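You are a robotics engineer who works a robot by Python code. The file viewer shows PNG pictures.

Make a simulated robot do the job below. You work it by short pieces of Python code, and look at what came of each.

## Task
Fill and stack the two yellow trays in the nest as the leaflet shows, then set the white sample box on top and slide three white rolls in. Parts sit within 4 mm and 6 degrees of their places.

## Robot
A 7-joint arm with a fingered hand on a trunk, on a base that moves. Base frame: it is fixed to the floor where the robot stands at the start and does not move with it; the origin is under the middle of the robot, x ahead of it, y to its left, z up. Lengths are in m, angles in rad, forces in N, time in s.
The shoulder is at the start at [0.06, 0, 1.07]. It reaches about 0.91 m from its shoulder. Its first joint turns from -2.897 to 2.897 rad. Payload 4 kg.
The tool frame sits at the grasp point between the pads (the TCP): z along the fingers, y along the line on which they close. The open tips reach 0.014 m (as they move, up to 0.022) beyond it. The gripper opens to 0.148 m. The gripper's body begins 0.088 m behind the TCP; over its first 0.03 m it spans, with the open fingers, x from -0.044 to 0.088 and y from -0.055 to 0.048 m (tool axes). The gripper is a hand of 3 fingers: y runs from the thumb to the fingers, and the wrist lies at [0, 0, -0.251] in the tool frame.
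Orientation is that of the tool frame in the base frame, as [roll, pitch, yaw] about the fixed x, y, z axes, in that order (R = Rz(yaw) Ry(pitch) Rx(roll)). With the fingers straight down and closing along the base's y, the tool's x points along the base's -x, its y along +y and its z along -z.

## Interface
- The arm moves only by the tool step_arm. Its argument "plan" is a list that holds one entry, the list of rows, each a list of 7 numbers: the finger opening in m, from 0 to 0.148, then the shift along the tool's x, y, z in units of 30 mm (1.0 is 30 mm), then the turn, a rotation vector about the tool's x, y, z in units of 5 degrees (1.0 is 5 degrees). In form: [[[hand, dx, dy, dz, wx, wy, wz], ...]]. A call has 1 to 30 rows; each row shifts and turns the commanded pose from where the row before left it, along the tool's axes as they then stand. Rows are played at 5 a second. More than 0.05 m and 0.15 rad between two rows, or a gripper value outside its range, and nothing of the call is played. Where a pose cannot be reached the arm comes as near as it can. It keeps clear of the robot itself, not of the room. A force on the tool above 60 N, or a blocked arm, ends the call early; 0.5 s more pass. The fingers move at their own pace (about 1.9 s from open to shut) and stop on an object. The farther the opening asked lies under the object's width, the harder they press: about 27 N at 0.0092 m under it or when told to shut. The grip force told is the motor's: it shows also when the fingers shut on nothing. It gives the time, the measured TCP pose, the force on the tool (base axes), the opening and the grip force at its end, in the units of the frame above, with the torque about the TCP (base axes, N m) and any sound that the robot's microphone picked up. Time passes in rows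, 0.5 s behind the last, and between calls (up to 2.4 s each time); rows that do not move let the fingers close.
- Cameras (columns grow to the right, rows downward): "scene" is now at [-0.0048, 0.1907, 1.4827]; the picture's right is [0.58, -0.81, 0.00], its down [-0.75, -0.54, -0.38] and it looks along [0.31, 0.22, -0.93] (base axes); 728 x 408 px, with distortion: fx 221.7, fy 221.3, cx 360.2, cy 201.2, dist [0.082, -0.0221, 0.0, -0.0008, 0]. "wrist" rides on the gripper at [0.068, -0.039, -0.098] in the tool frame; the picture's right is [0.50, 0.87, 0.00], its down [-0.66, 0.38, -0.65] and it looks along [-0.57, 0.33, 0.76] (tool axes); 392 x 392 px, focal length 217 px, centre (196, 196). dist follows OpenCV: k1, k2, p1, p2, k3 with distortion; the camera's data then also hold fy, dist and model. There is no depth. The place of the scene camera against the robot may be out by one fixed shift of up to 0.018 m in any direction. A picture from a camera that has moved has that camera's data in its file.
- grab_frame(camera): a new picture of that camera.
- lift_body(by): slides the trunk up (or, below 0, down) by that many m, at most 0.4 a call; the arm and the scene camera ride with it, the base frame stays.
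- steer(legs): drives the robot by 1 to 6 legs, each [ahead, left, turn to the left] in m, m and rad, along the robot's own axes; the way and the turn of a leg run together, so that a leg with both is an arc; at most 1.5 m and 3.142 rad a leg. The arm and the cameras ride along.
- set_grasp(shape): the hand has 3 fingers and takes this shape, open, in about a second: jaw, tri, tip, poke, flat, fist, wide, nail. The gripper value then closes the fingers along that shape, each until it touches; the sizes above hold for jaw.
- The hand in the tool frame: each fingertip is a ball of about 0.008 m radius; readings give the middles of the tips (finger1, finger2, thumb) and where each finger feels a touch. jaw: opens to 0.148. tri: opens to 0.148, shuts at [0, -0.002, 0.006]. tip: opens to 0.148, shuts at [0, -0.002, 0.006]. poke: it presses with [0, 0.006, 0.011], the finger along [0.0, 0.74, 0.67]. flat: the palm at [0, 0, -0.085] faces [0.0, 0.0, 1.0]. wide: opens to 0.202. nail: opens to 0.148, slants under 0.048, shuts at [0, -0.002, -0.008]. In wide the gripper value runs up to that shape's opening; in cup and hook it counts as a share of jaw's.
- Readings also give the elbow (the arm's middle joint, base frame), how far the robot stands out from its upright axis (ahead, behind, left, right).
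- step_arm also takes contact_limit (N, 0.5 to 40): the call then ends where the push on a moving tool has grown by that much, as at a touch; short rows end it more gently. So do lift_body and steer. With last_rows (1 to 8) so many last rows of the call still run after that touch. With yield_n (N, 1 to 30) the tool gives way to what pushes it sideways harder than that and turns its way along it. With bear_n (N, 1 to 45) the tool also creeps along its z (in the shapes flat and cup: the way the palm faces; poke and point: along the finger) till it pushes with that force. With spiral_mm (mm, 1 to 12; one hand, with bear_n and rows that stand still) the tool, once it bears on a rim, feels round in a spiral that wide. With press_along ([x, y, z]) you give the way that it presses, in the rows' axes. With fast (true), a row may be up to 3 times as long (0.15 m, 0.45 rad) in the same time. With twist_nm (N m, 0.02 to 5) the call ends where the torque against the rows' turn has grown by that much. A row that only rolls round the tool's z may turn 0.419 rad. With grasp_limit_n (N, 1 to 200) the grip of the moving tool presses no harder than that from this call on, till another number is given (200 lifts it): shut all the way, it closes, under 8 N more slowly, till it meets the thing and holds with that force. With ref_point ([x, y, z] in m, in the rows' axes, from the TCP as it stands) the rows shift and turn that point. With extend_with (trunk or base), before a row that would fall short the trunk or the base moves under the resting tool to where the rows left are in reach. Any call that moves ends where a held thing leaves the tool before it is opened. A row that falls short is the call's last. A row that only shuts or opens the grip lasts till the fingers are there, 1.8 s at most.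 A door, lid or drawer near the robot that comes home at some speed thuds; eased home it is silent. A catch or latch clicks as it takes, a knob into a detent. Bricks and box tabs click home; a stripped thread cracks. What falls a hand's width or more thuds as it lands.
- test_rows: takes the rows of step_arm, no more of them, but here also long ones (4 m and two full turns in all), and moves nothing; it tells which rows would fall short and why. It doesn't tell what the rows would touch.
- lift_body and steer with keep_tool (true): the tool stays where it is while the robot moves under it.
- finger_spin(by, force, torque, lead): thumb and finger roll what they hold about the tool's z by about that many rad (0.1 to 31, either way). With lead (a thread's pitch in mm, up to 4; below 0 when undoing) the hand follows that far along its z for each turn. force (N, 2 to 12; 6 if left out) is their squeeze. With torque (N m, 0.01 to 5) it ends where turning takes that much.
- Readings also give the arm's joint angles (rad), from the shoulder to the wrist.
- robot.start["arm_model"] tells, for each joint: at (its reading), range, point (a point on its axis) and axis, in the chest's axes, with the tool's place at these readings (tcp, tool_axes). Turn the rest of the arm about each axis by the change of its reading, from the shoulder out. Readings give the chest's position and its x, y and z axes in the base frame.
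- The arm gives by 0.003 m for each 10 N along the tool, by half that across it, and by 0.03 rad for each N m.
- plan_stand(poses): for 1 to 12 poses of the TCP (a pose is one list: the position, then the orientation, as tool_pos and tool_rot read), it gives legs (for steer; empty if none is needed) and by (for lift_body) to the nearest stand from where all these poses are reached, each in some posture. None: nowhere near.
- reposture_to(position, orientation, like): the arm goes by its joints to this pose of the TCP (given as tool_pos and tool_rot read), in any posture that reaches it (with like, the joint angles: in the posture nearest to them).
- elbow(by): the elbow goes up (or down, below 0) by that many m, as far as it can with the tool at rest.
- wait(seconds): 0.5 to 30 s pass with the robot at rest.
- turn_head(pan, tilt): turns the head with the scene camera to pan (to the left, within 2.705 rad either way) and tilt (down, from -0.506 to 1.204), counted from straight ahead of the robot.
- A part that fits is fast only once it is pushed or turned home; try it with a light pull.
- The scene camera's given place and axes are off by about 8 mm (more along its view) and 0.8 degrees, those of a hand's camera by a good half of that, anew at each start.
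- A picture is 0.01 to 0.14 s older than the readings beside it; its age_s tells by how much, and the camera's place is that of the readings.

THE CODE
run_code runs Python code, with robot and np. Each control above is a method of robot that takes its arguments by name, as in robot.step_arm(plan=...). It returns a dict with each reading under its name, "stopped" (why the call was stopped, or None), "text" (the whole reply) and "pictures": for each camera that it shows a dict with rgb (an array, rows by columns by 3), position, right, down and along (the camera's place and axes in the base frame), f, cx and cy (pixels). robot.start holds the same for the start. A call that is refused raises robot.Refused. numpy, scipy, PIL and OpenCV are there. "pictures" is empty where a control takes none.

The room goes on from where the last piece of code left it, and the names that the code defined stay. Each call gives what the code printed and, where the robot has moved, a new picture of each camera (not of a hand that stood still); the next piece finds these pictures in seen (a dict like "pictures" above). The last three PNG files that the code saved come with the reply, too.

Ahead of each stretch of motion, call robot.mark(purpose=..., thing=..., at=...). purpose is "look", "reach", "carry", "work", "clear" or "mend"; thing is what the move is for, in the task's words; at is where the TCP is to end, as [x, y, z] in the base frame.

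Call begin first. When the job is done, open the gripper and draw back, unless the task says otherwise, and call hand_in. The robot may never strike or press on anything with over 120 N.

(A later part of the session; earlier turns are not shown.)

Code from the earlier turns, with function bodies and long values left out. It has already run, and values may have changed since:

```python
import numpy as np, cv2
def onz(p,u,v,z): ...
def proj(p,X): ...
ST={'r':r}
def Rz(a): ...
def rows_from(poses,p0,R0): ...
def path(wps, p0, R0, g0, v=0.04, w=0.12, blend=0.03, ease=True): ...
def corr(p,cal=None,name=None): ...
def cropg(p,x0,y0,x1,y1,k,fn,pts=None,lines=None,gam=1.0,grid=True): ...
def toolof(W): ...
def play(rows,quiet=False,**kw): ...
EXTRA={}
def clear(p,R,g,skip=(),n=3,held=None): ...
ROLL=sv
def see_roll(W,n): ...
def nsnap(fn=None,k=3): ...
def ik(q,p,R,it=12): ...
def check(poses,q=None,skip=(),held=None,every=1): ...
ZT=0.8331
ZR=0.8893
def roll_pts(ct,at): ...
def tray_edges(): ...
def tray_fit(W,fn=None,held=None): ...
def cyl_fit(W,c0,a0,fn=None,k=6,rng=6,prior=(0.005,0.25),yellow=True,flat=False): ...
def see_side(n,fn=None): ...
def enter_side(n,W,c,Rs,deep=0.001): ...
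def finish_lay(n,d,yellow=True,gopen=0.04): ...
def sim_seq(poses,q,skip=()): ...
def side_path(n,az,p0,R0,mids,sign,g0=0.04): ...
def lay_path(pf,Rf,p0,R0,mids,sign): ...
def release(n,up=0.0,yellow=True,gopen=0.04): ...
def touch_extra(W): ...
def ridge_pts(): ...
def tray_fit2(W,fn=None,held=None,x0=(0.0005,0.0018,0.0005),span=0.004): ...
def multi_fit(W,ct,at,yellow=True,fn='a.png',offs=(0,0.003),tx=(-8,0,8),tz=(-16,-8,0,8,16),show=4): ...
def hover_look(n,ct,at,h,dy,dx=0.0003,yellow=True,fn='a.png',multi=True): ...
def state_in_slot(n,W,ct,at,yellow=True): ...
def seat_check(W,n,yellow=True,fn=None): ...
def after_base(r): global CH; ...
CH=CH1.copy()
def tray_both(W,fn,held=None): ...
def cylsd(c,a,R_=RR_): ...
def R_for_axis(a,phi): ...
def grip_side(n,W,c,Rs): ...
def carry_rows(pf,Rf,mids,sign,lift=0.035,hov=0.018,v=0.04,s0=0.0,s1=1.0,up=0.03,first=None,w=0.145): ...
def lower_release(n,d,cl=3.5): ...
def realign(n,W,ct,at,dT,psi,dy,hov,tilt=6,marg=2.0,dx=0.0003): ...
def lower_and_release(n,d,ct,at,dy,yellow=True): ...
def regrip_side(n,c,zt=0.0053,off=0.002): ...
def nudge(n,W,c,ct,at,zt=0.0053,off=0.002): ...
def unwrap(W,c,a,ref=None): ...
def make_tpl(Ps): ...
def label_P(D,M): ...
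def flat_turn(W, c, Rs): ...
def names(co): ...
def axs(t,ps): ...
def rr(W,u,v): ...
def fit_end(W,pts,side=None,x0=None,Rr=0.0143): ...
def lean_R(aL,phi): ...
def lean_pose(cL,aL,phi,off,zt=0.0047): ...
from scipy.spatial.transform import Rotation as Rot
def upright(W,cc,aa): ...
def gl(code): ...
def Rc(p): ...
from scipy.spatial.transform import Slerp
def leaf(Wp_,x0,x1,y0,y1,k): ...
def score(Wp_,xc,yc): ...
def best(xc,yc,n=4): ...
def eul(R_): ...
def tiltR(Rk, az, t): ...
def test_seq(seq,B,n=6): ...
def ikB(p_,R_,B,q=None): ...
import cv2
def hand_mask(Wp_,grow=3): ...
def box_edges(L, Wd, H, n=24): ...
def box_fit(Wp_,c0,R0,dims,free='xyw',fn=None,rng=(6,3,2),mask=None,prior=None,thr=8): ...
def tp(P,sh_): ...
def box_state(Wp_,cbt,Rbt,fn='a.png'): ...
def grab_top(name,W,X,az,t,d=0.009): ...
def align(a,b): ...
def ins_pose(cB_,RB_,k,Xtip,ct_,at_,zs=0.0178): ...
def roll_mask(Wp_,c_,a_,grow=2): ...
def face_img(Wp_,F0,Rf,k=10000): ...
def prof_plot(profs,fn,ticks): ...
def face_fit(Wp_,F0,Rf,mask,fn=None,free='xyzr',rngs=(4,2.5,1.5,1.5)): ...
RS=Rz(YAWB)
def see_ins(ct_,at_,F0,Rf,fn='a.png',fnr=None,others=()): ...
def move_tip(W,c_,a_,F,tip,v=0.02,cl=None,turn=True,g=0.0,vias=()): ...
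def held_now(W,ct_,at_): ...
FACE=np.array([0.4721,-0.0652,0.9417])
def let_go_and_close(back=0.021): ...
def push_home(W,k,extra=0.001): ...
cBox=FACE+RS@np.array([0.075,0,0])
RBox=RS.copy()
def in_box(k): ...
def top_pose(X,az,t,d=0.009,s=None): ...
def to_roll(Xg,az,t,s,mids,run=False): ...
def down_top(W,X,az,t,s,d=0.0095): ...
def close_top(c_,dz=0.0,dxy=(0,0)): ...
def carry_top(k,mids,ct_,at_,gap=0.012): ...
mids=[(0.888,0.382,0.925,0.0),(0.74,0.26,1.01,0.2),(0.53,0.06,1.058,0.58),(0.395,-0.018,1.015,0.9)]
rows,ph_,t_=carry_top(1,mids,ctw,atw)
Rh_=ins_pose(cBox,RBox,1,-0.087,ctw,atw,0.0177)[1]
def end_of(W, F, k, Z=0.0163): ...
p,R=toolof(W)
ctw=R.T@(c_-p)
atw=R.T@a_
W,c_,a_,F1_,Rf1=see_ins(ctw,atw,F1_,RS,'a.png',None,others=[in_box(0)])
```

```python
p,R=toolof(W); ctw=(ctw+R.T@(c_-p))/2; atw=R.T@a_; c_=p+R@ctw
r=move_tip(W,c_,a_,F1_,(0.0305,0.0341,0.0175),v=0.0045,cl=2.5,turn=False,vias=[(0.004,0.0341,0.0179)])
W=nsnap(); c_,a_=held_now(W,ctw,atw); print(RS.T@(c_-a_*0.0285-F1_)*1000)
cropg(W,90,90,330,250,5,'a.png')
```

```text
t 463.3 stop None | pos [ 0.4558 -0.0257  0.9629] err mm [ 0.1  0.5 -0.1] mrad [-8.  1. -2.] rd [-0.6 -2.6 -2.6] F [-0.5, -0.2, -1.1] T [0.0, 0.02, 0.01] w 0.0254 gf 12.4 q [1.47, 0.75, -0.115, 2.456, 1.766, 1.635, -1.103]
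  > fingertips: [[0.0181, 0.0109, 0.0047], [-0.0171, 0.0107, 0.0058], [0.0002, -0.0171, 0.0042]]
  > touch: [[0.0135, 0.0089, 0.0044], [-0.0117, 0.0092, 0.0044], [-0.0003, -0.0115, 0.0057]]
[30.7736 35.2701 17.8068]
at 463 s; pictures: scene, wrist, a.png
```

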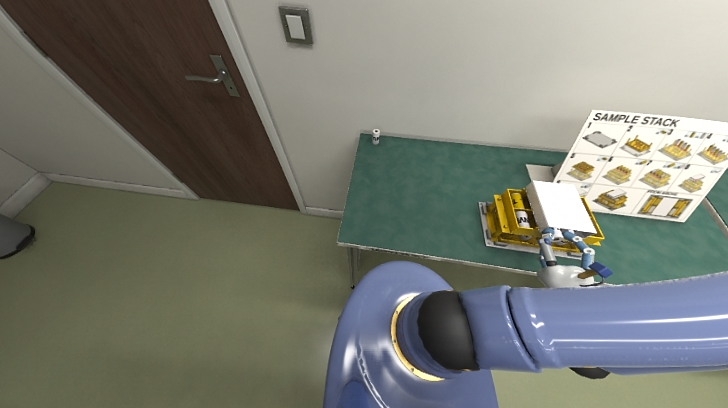

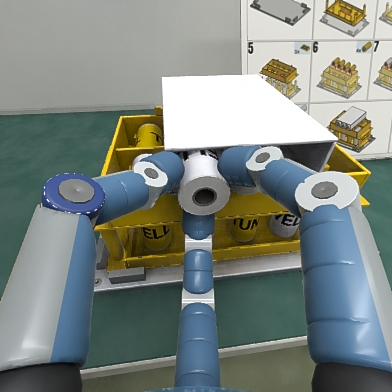

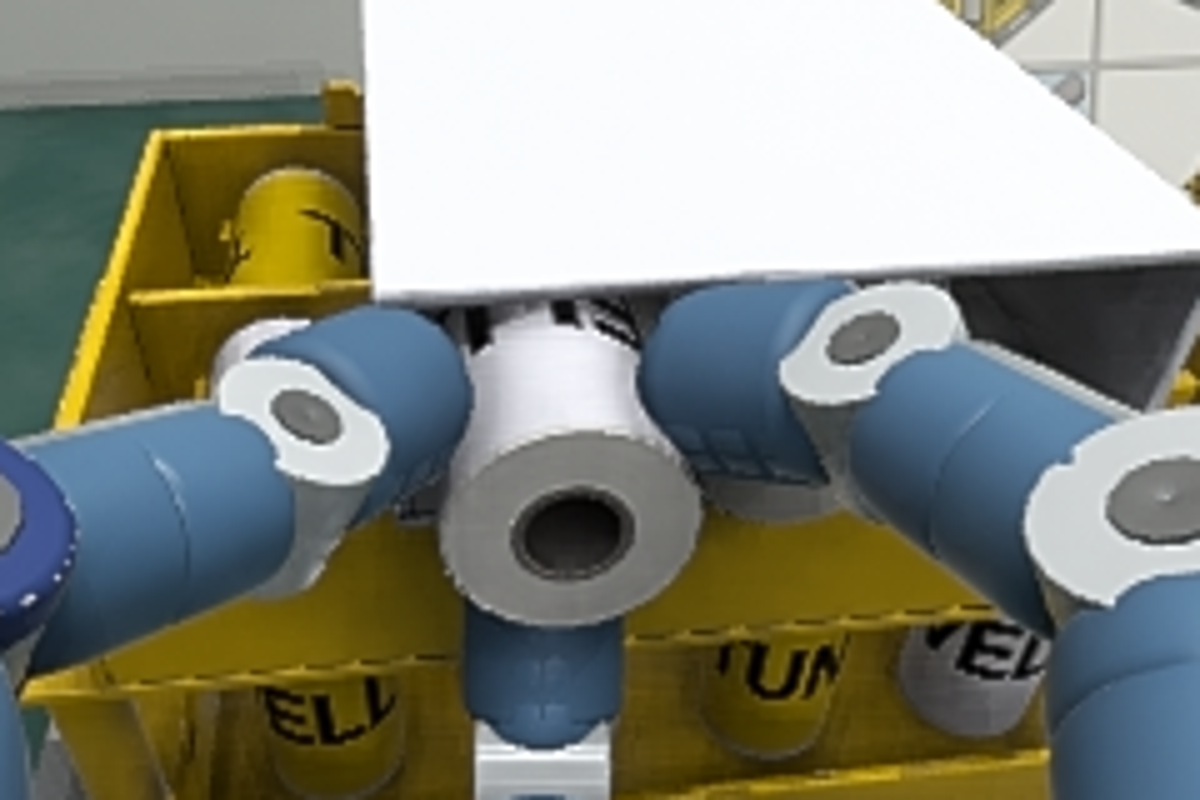

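```python
r=let_go_and_close(0.027)
W=nsnap(); cropg(W,90,90,330,250,5,'b.png')
W=push_home(W,1,0.0005)
```

```text
t 467.0 stop None | pos [ 0.4299 -0.0242  0.961 ] err mm [ 1.1  0.1 -1.3] mrad [-5.  0. -1.] rd [-2.  -0.5 -2.2] F [0.2, 0.2, 0.7] T [-0.01, 0.01, -0.01] w 0.0046 gf 0.1 q [1.518, 0.759, -0.166, 2.456, 1.679, 1.667, -1.114]
  > fingertips: [[0.0082, 0.0053, 0.0059], [-0.0096, 0.0052, 0.0065], [0.0004, -0.0106, 0.0062]]
t 469.3 stop stopped in row 9: the force on the tool changed by as much as was asked; the commanded pose now lies on the row's line, as far along as the tool got | pos [ 0.4515 -0.0295  0.9595] err mm [-2.5 -0.3 -0.9] mrad [-6. -0. -2.] rd [-2.4 -1.1 -2.4] F [-1.3, -0.6, -0.2] T [0.0, 0.01, 0.01] w 0.0046 gf 0.1 q [1.477, 0.764, -0.126, 2.443, 1.752, 1.642, -1.105]
  > fingertips: [[0.0082, 0.0051, 0.0069], [-0.0096, 0.0052, 0.0065], [0.0004, -0.0106, 0.0062]]
  > touch: [-, -, [-0.004, -0.0105, 0.0149]]
  > stopped in row 9: the force on the tool changed by as much as was asked; the commanded pose now lies on the row's line, as far along as the tool got
tips [array([-17. ,  25. ,  22.3]), array([-16.8,  33.7,   6.7]), array([-15.6,  42.4,  23.2])]
at 469 s; pictures: scene, wrist, b.png, a.png
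```

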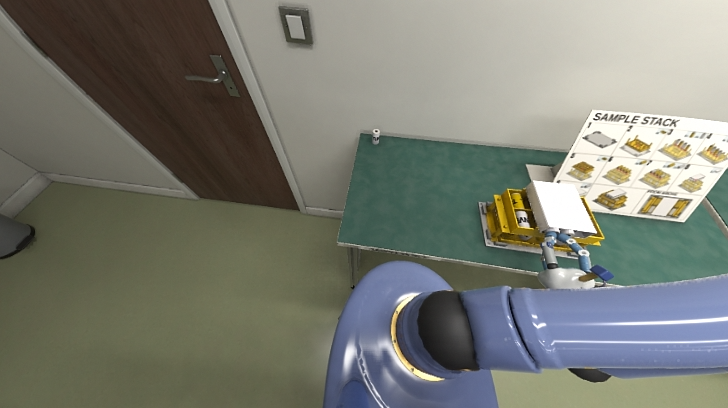

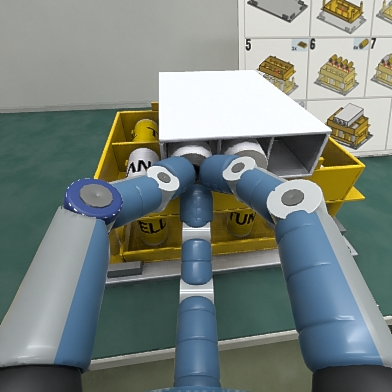

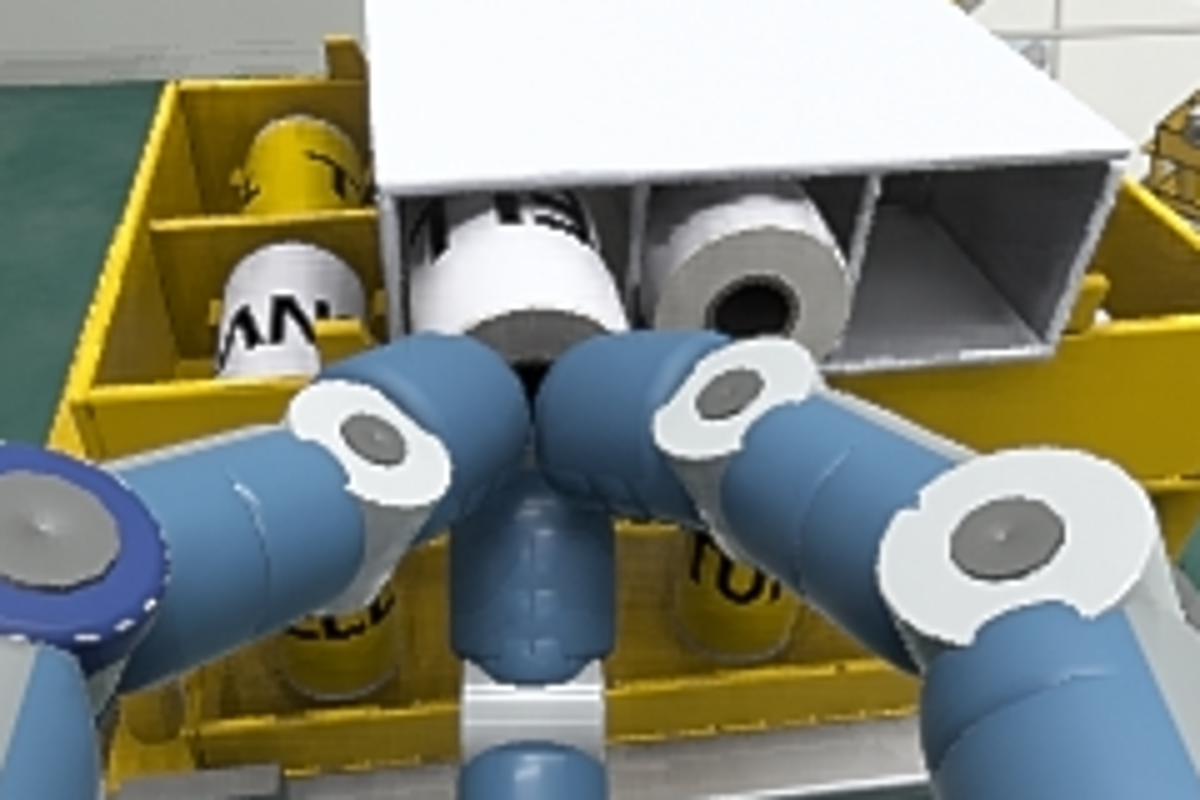

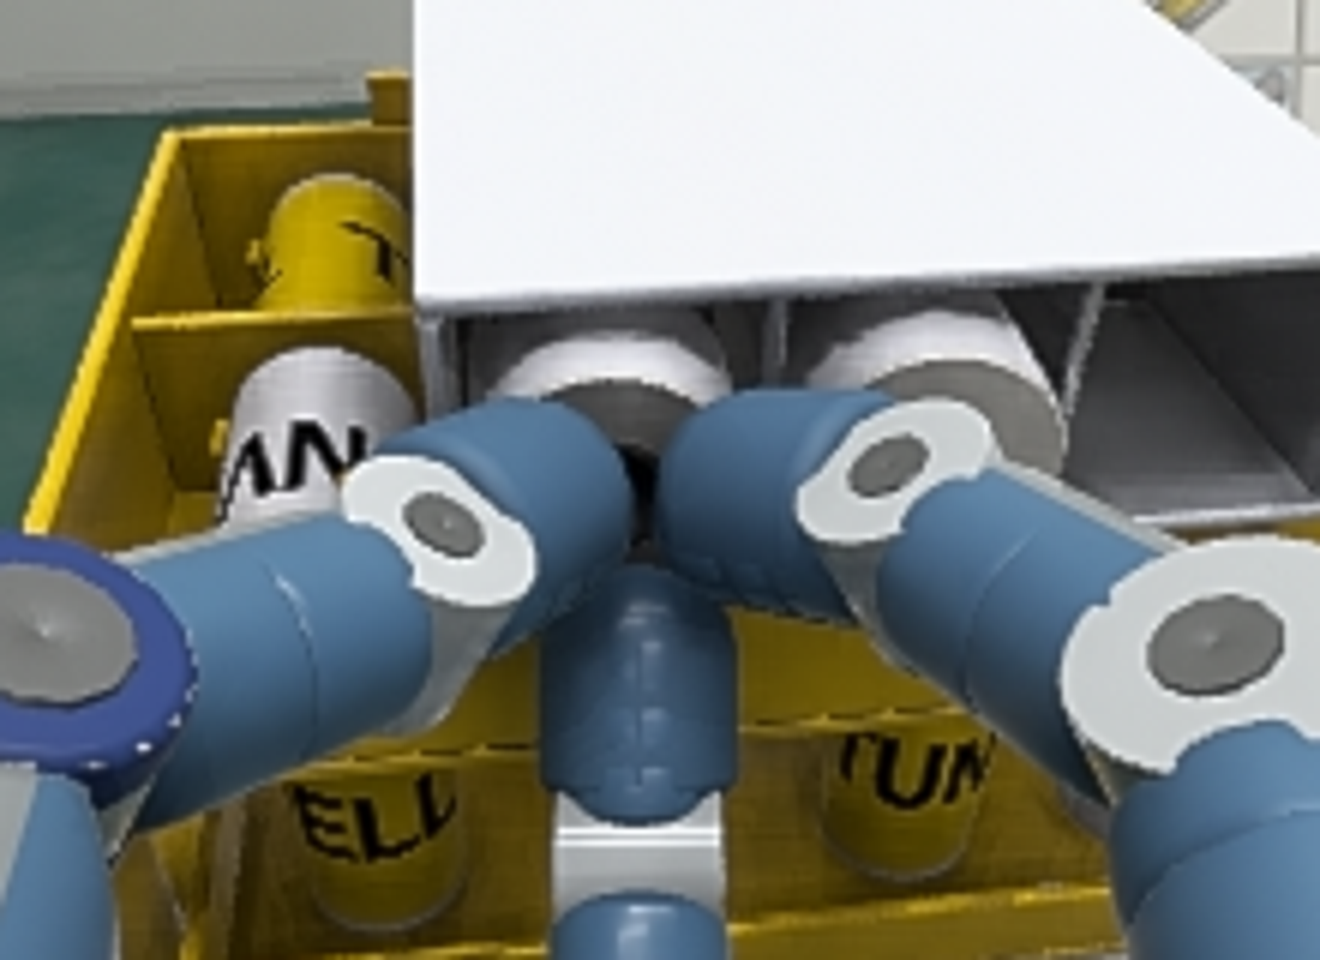

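```python
EXTRA['S1']=cylsd(in_box(1),RS[:,0])
Xg=np.array([0.9108,0.4360,ZR])
for t in (15.5,17):
  for s in (12,72,100,115,132):
    pk,Rk=top_pose(Xg,12,t,0.0095,s)
    print(t,s,clear(pk,Rk,0.046,skip=('w1',),n=2),ik(np.array([0,1.0,0,0.8,0,1.0,-np.radians(s)]),pk,Rk,100)[0].round(2))
mids2=[(0.43,-0.015,1.015,0.12,0.015),(0.54,0.08,1.035,0.45,0.035),(0.76,0.32,0.985,0.9,0.054)]
rows,pk,t_=to_roll(Xg,12,16,115,mids2)
```

```text
15.5 12 [(22.4, 'wall'), (30.5, 'table')] [-0.21  1.14 -0.    0.69  0.    1.03 -0.  ]
15.5 72 [(10.1, 'wall'), (34.5, 'table')] [-0.2   1.14  0.    0.7   0.    1.03 -1.05]
15.5 100 [(22.1, 'wall'), (31.7, 'table')] [-0.2   1.14  0.01  0.7  -0.01  1.03 -1.54]
15.5 115 [(30.9, 'table'), (31.4, 'wall')] [-0.19  1.15  0.02  0.69 -0.02  1.03 -1.8 ]
15.5 132 [(19.9, 'wall'), (30.7, 'table')] [-0.19  1.15  0.05  0.68 -0.05  1.04 -2.08]
17 12 [(23.9, 'wall'), (29.7, 'table')] [-0.21  1.11 -0.    0.77  0.    0.96 -0.  ]
17 72 [(11.7, 'wall'), (34.0, 'table')] [-0.2   1.11  0.    0.78 -0.    0.96 -1.05]
17 100 [(23.7, 'wall'), (31.0, 'table')] [-0.2   1.11  0.01  0.77 -0.01  0.96 -1.54]
17 115 [(30.1, 'table'), (32.1, 'wall')] [-0.19  1.11  0.03  0.77 -0.03  0.97 -1.79]
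17 132 [(21.4, 'wall'), (29.9, 'table')] [-0.18  1.11  0.06  0.76 -0.06  0.97 -2.08]
23 would fall short: row 3, 4, 5, 6, 7, 8, 9, 10, 11, 12, 13, 14, 15, 16, 17, 18, 19 (row 3: joint 4 at its end (1 is at the shoulder); short by 0.02 m and 0.105 rad; another posture of the arm reaches the last pose; with extend_with the robot looks for a place from which the rows are in reach)

hand mm [(20.3, 'S1'), (27.4, 'S1'), (34.5, 'S1'), (31.1, 'box'), (33.0, 'box'), (43.6, 'box'), (52.7, 'box'), (64.3, 'box'), (78.0, 'box'), (85.6, 'uends'), (99.9, 'uends'), (121.6, 'uends'), (147.4, 'ufloor'), (150.3, 'table'), (143.3, 'table'), (136.6, 'table'), (130.3, 'table'), (120.1, 'table'), (103.6, 'w1'), (67.4, 'w1'), (39.6, 'w1'), (28.8, 'w1'), (26.1, 'w1')] min (20.3, 'S1', 0) | arm (0.094, 'wall') ik 0.4703 q [ 2.79 -0.89  2.57  0.88  2.86 -1.17  1.34] margin 0.0
at 469 s; pictures: scene, wrist
```

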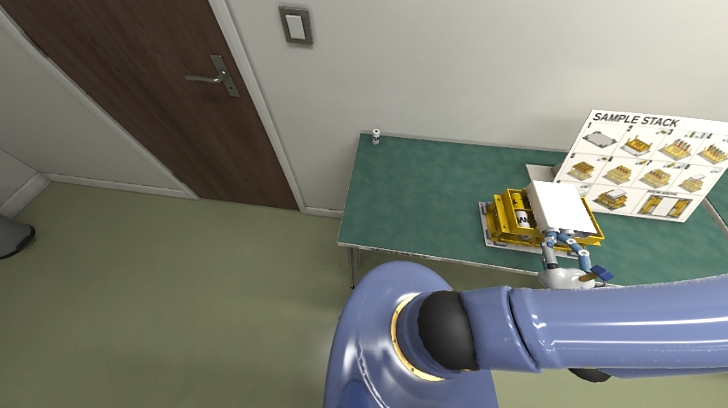

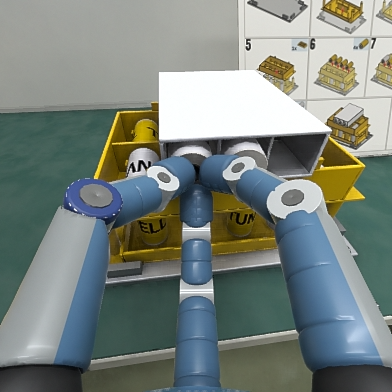

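```python
def swing(Ra,Rb,s):
    A=align(Ra[:,2],Rb[:,2]); tw=Rot.from_matrix((A@Ra).T@Rb).as_rotvec()[2]
    return Rot.from_rotvec(Rot.from_matrix(A).as_rotvec()*s).as_matrix()@Ra@Rz(np.degrees(tw*s))
def to_roll(Xg,az,t,s,mids):
    pk,Rk=top_pose(Xg,az,t,0.0095,s)
    phv=pk-Rk[:,2]*0.036
    pc_,Rc_=ST['cmd']
    wps=[(pc_+RS@np.array([-0.022,0,0.003]),Rc_,0.006)]+[(np.array(m_[:3]),swing(Rc_,Rk,m_[3]),m_[4]) for m_ in mids]+[(phv,Rk,0.054)]
    poses=path(wps,pc_,Rc_,ST['g'],0.042,0.13,0.02)
    rows=rows_from(poses,pc_,Rc_)
    t_=robot.test_rows(plan=[rows+rows_from([(pk,Rk,0.046)],phv,Rk)])['text']; print(len(rows),t_.split('fingertips')[0][:300]); check(poses)
    return rows,pk,t_
mids2=[(0.43,-0.03,1.015,0.12,0.015),(0.55,0.06,1.035,0.5,0.035),(0.76,0.31,0.985,0.9,0.054)]
rows,pk,t_=to_roll(Xg,12,16,105,mids2)
```

```text
25 would fall short: row 6, 7, 8, 9, 10, 11, 12, 13, 14, 15, 16, 17, 18, 19, 20, 21, 22, 23, 24, 25 (row 6: joint 4 at its end (1 is at the shoulder); short by 0.018 m and 0.105 rad; another posture of the arm reaches the last pose; with extend_with the robot looks for a place from which the rows are i
hand mm [(20.3, 'S1'), (31.3, 'S1'), (25.1, 'box'), (35.2, 'box'), (42.3, 'box'), (55.9, 'box'), (84.1, 'uends'), (135.6, 'uends'), (137.8, 'table'), (126.8, 'table'), (103.7, 'table'), (40.3, 'w1'), (25.7, 'w1')] min (20.3, 'S1', 0) | arm (0.076, 'wall') ik 0.31 q [-0.6   1.41 -1.56  0.8   1.56  1.41  3.  ] margin 0.0
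at 469 s; pictures: scene, wrist
```

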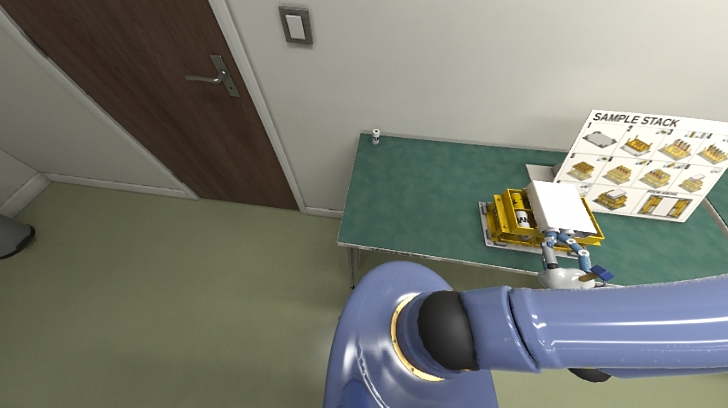

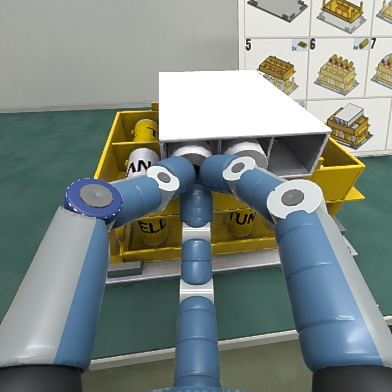

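```python
def to_roll(Xg,az,t,s,mids):
    pk,Rk=top_pose(Xg,az,t,0.0095,s)
    phv=pk-Rk[:,2]*0.036
    pc_,Rc_=ST['cmd']; sl=Slerp([0,1],Rot.from_matrix([Rc_,Rk]))
    wps=[(pc_+RS@np.array([-0.022,0,0.003]),Rc_,0.006)]+[(np.array(m_[:3]),sl(m_[3]).as_matrix(),m_[4]) for m_ in mids]+[(phv,Rk,0.054)]
    poses=path(wps,pc_,Rc_,ST['g'],0.042,0.13,0.02)
    rows=rows_from(poses,pc_,Rc_)
    t_=robot.test_rows(plan=[rows+rows_from([(pk,Rk,0.046)],phv,Rk)])['text']; print(len(rows),t_.split('fingertips')[0][:300]); check(poses)
    print('wrist-shoulder',min(np.linalg.norm(a_-b_[:,2]*0.251-(CH+[0.06,0,0])) for a_,b_,_ in poses))
    return rows,pk,t_
mids2=[(0.43,-0.025,1.015,0.14,0.015),(0.55,0.07,1.035,0.48,0.035),(0.76,0.31,0.985,0.9,0.054)]
rows,pk,t_=to_roll(Xg,12,16,0,mids2)
print(clear(*top_pose(Xg,12,16,0.0095,0),0.046,skip=('w1',),n=2))
```

```text
24 every row is in reach

hand mm [(20.1, 'S1'), (29.9, 'S1'), (23.9, 'box'), (17.5, 'box'), (30.2, 'box'), (60.0, 'box'), (93.8, 'uends'), (143.3, 'uends'), (134.5, 'table'), (116.4, 'table'), (67.1, 'w1'), (28.7, 'w1')] min (17.5, 'box', 6) | arm (0.075, 'wall') ik 0.0 q [-0.2   1.04  0.03  0.79 -0.03  1.03  0.22] margin 0.11
wrist-shoulder 0.2915345121897326
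[(30.3, 'wall'), (30.5, 'table')]
at 469 s; pictures: scene, wrist
```

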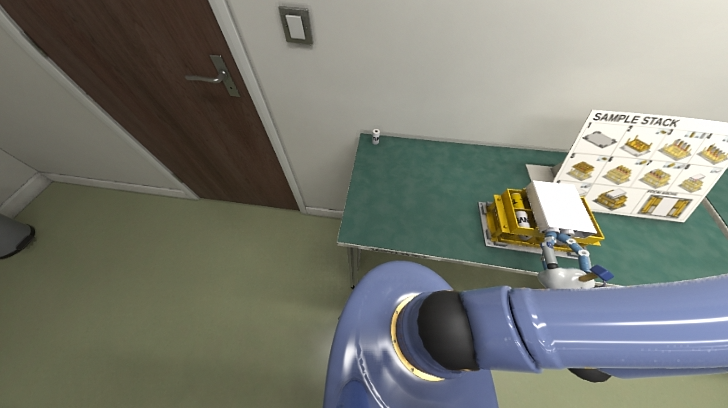

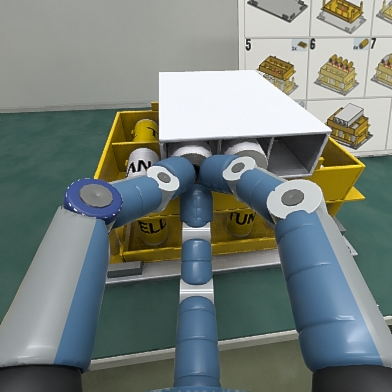

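```python
robot.mark(purpose='reach',thing='white roll for the sample box',at=[float(v) for v in pk])
r=play(rows)
W=nsnap()
print(see_roll(W,'w1'))
o_=cyl_fit(W,np.array([Xg[0],Xg[1],ZT+0.0285]),np.array([0,0,1.0]),'a.png',yellow=False); print(o_)
```

```text
t 474.5 stop None | pos [0.8966 0.4367 0.9198] err mm [-1.5  1.5 -0.1] mrad [0. 3. 2.] rd [-0.9 -2.3 -1.8] F [0.0, -0.3, 0.1] T [-0.02, -0.03, 0.01] w 0.0527 gf 0.1 q [-0.229, 1.03, -0.037, 0.817, 0.038, 1.019, 0.19]
  > fingertips: [[0.0299, 0.0173, 0.006], [-0.0299, 0.0165, 0.0065], [-0.0002, -0.035, 0.0066]]
(array([0.9117, 0.4353, 0.8893]), array([-0.6894,  1.8744]))
(array([0.9108, 0.4359, 0.8622]), array([-0.0051, -0.0004,  1.    ]), (152, 0.15))
at 474 s; pictures: scene, wrist, a.png
```

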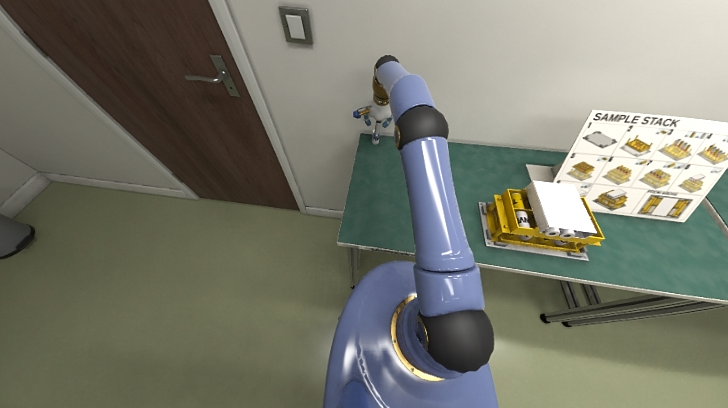

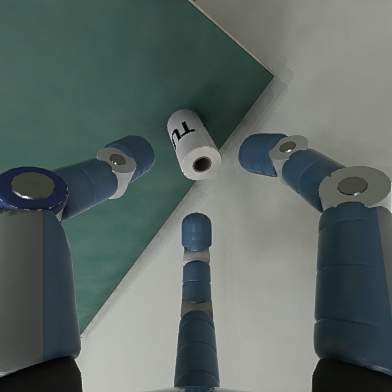

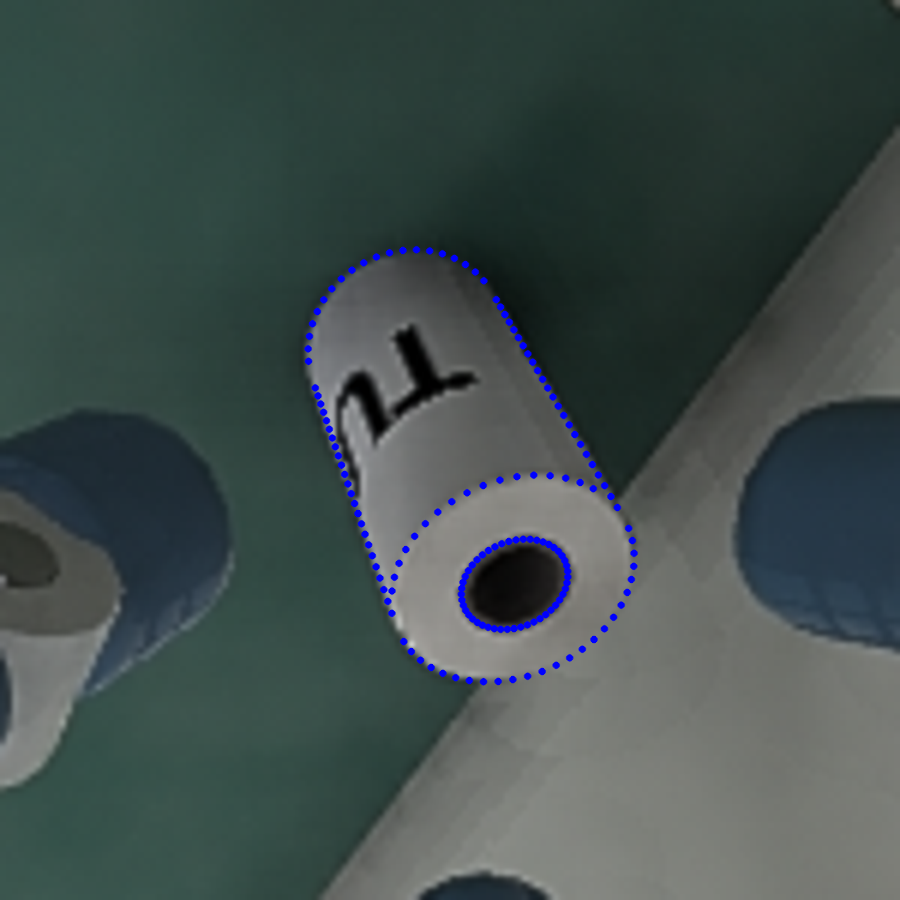

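```python
W,c_=down_top(W,np.array([0.9112,0.4357,0.8898]),12,16,0,0.0100)
```

```text
t 475.7 stop None | pos [0.9096 0.4371 0.8847] err mm [-0.1  1.6 -0.7] mrad [1. 1. 3.] rd [-1.8 -2.7 -2.3] F [0.0, -0.8, -0.4] T [0.01, 0.01, 0.04] w 0.0453 gf 0.0 q [-0.222, 1.124, -0.035, 0.737, 0.04, 1.0, 0.187]
  > fingertips: [[0.0264, 0.0145, 0.006], [-0.0256, 0.0146, 0.0056], [-0.0003, -0.0318, 0.0067]]
[0.9115 0.4368 0.8619] [-0.0073  0.0049  1.    ] (150, 0.21) tips rel top [array([13.6, 26.8, -6.1]), array([ 14.1, -25.1,  -8.7]), array([-30.5,   0.4, -20.8])]
at 476 s; pictures: scene, wrist, a.png
```

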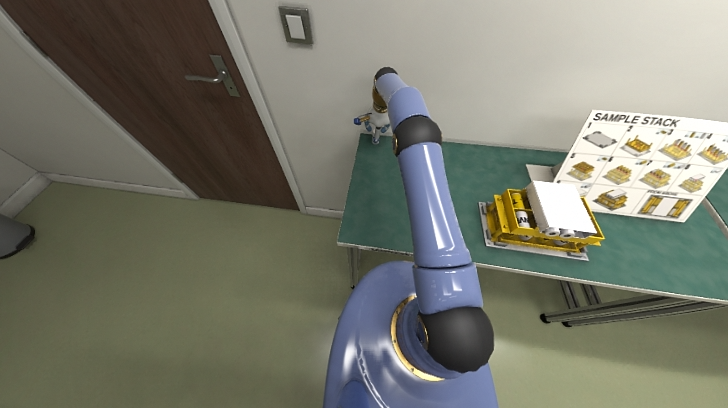

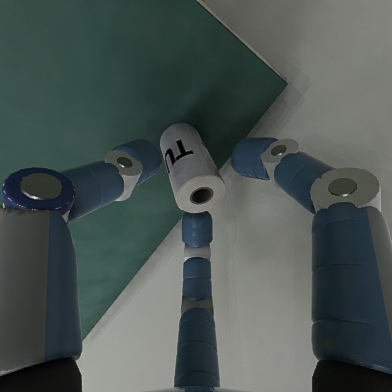

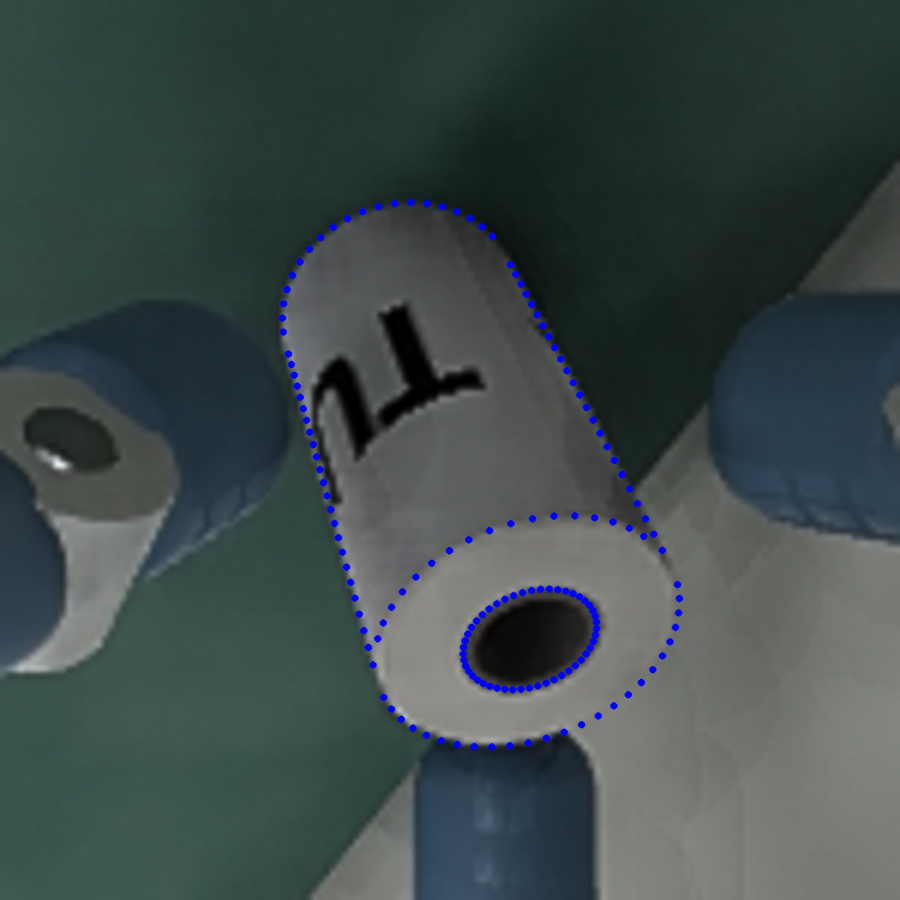

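```python
W,ctw,atw=close_top(c_,0.0)
ROLL.pop('w1',None)
SPIN=150
mids=[(0.893,0.43,0.925,0.0),(0.74,0.28,1.01,0.2),(0.53,0.03,1.06,0.58),(0.39,-0.08,1.015,0.9)]
rows,ph_,t_=carry_top(-1,mids,ctw,atw); print(ph_)
```

```text
t 477.4 stop None | pos [0.9096 0.4372 0.8848] err mm [-0.1  1.7 -0.6] mrad [1. 1. 3.] rd [-1.9 -2.7 -2.4] F [1.3, -1.1, 0.5] T [0.0, -0.02, 0.02] w 0.0256 gf 11.7 q [-0.222, 1.124, -0.035, 0.738, 0.04, 1.0, 0.187]
  > mean force: [0.03, 0.03, -0.01]
  > fingertips: [[0.0166, 0.009, 0.0055], [-0.0174, 0.0093, 0.0061], [-0.0001, -0.0189, 0.0049]]
  > touch: [[0.0113, 0.0064, 0.005], [-0.0143, 0.0077, 0.0049], [-0.0002, -0.0141, 0.0069]]
[0.9126 0.4369 0.8629] [-0.0692 -0.0285  0.9972] (110, 0.19) in tool [-1.6098 -2.9825 21.8273] [ 0.0305  0.2013 -0.9791]
26 every row is in reach

hand mm [(17.9, 'table'), (61.1, 'table'), (91.1, 'table'), (121.1, 'table'), (137.7, 'table'), (111.5, 'uends'), (81.0, 'box'), (52.0, 'box'), (36.1, 'box'), (33.4, 'box'), (26.8, 'box'), (30.7, 'S0'), (19.1, 'S0')] min (9.0, 'S0', 25) | arm (0.07, 'wall') ik 0.0 q [ 1.56  0.69 -0.16  2.26  1.63  1.5  -0.32] margin 0.3
[ 0.4074 -0.0952  0.9611]
at 477 s; pictures: scene, wrist, a.png
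```

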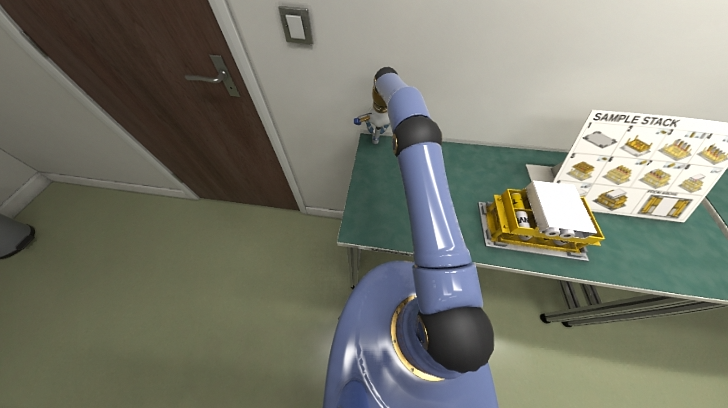

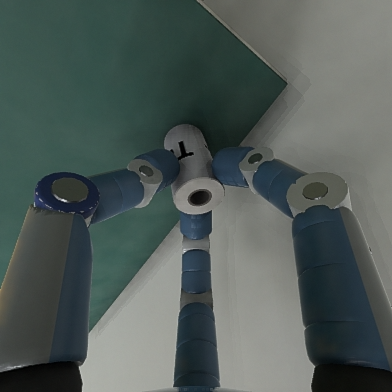

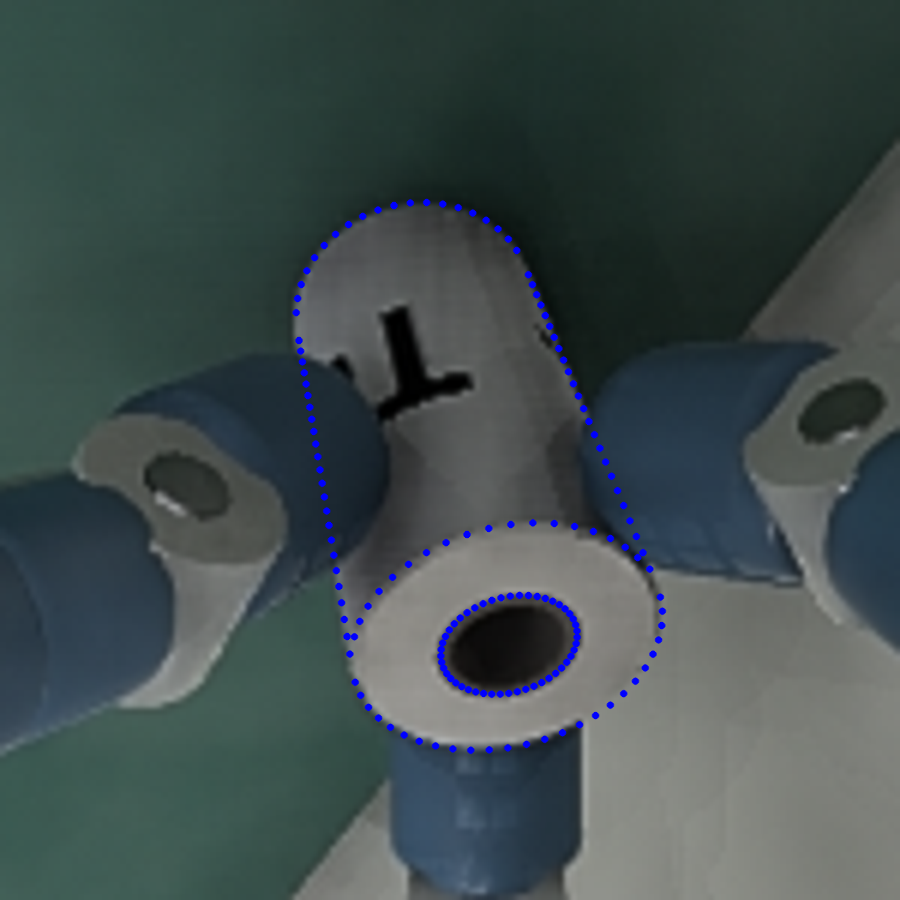

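```python
robot.mark(purpose='carry',thing='white roll into the sample box',at=[float(v) for v in ph_])
r=play(rows)
W,c_,a_,F1_,Rf1=see_ins(ctw,atw,FACE+[0.0008,-0.0005,0.0003],RS,'a.png','b.png',others=[in_box(0),in_box(1)])
print(end_of(W,F1_,0),end_of(W,F1_,1))
```

```text
t 483.0 stop None | pos [ 0.4069 -0.096   0.9602] err mm [-0.5 -0.7 -0.9] mrad [3. 2. 0.] rd [-1.1 -0.6 -1.5] F [0.5, 0.8, -1.2] T [0.01, 0.01, -0.02] w 0.025 gf 12.4 q [1.48, 0.7, -0.257, 2.253, 1.651, 1.555, -0.316]
  > fingertips: [[0.0164, 0.0094, 0.0062], [-0.0178, 0.0108, 0.0045], [0.0, -0.0187, 0.005]]
  > touch: [[0.0124, 0.0078, 0.0056], [-0.0136, 0.0085, 0.0044], [0.0, -0.0126, 0.0063]]
face [ 0.4727 -0.0675  0.9416] rpy [-0.7  -0.05 -3.9 ] n 17 res 0.12
roll fit (114, 0.29) in tool [-2.7 -0.1 23.6] [ 0.023  0.168 -0.986]
tip in level face frame [-12.1 -34.1  12.8] axis [-0.999  0.024  0.028]
(array([-3.4, -2.1, 16.3]), 387) (array([-15.9,  32.6,  16.3]), 251)
at 483 s; pictures: scene, wrist, b.png, a.png
```

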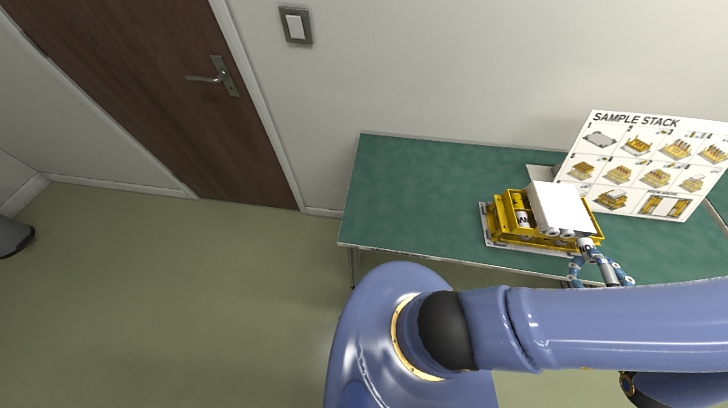

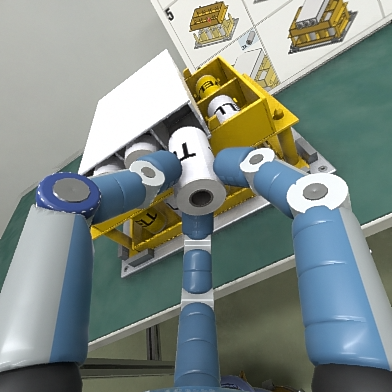

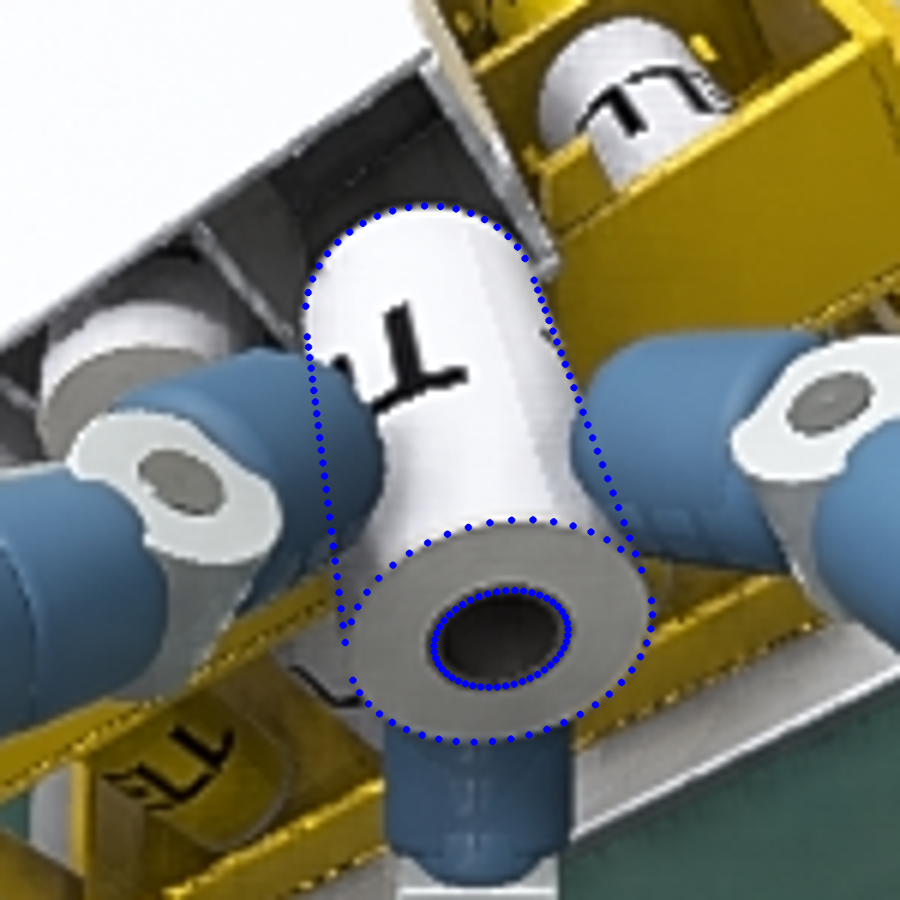

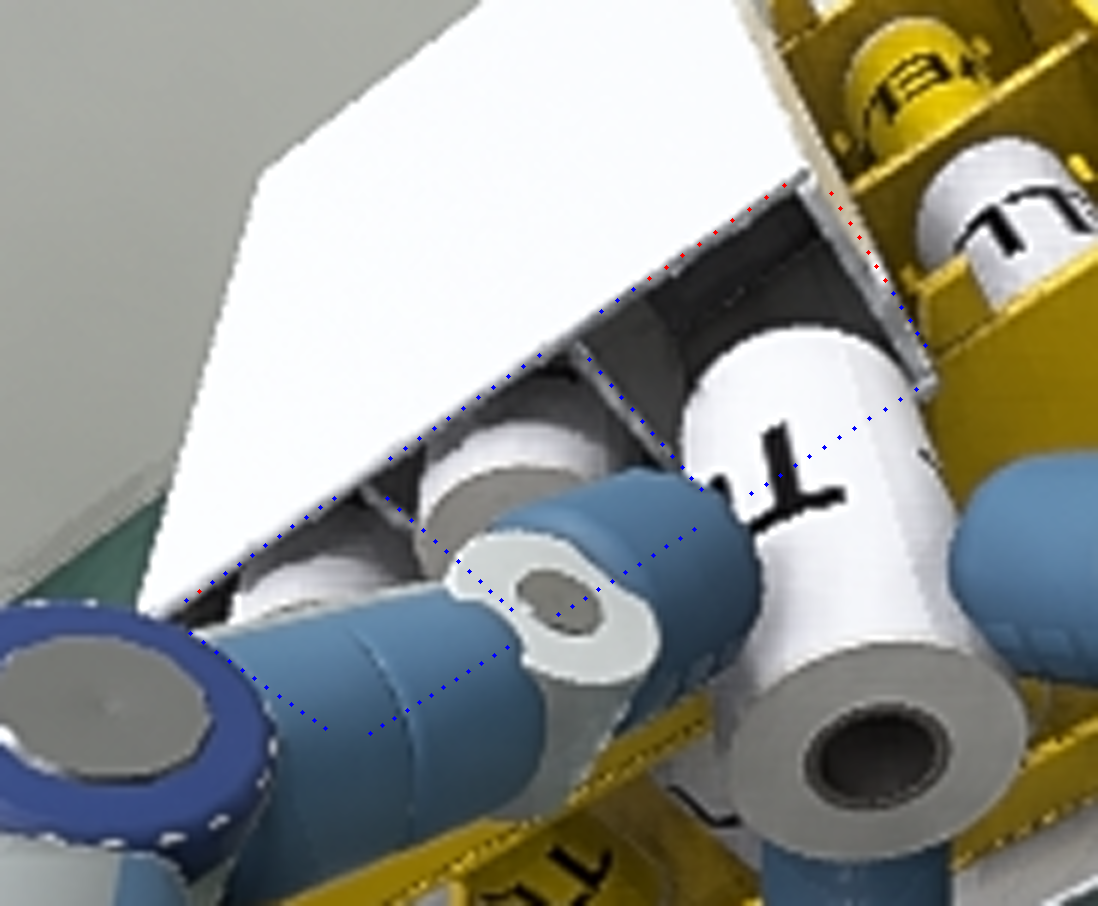

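```python
def stub_mask(Wp_,F,ks):
    q_=corr(Wp_); m=np.zeros((392,392),np.uint8)
    for k in ks:
        X=np.array([F+RS@np.array([x_,k*0.0338+0.0145*np.cos(t),0.0163+0.0145*np.sin(t)]) for x_ in (-0.0065,0.0) for t in np.linspace(0,6.28,32)])
        Y=(X-q_['position'])@Rc(q_); uv=Y[:,:2]/Y[:,2:]*q_['f']+[q_['cx'],q_['cy']]
        cv2.fillConvexPoly(m,cv2.convexHull(uv.astype(np.float32)).astype(np.int32),1)
    return m>0
def see_face2(W,c_,a_,F,fn='a.png'):
    m=hand_mask(W,-2)|roll_mask(W,c_,a_,1)|stub_mask(W,F,(0,1))
    cb_,Rb_,_=box_fit(W,F+RS@np.array([0.075,0,0]),RS,(0.1505,0.1068,0.0355),'xyz','b.png',rng=(3,2,1.5),mask=m)
    Fb=cb_+Rb_@np.array([-0.075,0,0]); print('from outline',Fb.round(4))
    F2,R2_=face_fit(W,Fb,RS,m,fn,free='xyz',rngs=(1.25,1.0,1.0))
    for FF in (Fb,F2): print('tip',(RS.T@(c_-a_*0.0285-FF)*1000).round(1))
    return Fb,F2
Fb,F2_=see_face2(W,c_,a_,FACE+[0.0005,0,0])
```

```text
box [ 0.5445 -0.0698  0.9421] rpy [ 0.   0.  -3.9] dims [150.5 106.8  35.5] n 129 res 0.47
from outline [ 0.4697 -0.0647  0.9421]
face [ 0.4699 -0.0648  0.9426] rpy [ 0.   0.  -3.9] n 18 res 0.08
tip [ -8.9 -36.6  12.3]
tip [ -9.1 -36.6  11.8]
at 483 s; pictures: b.png, a.png
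```

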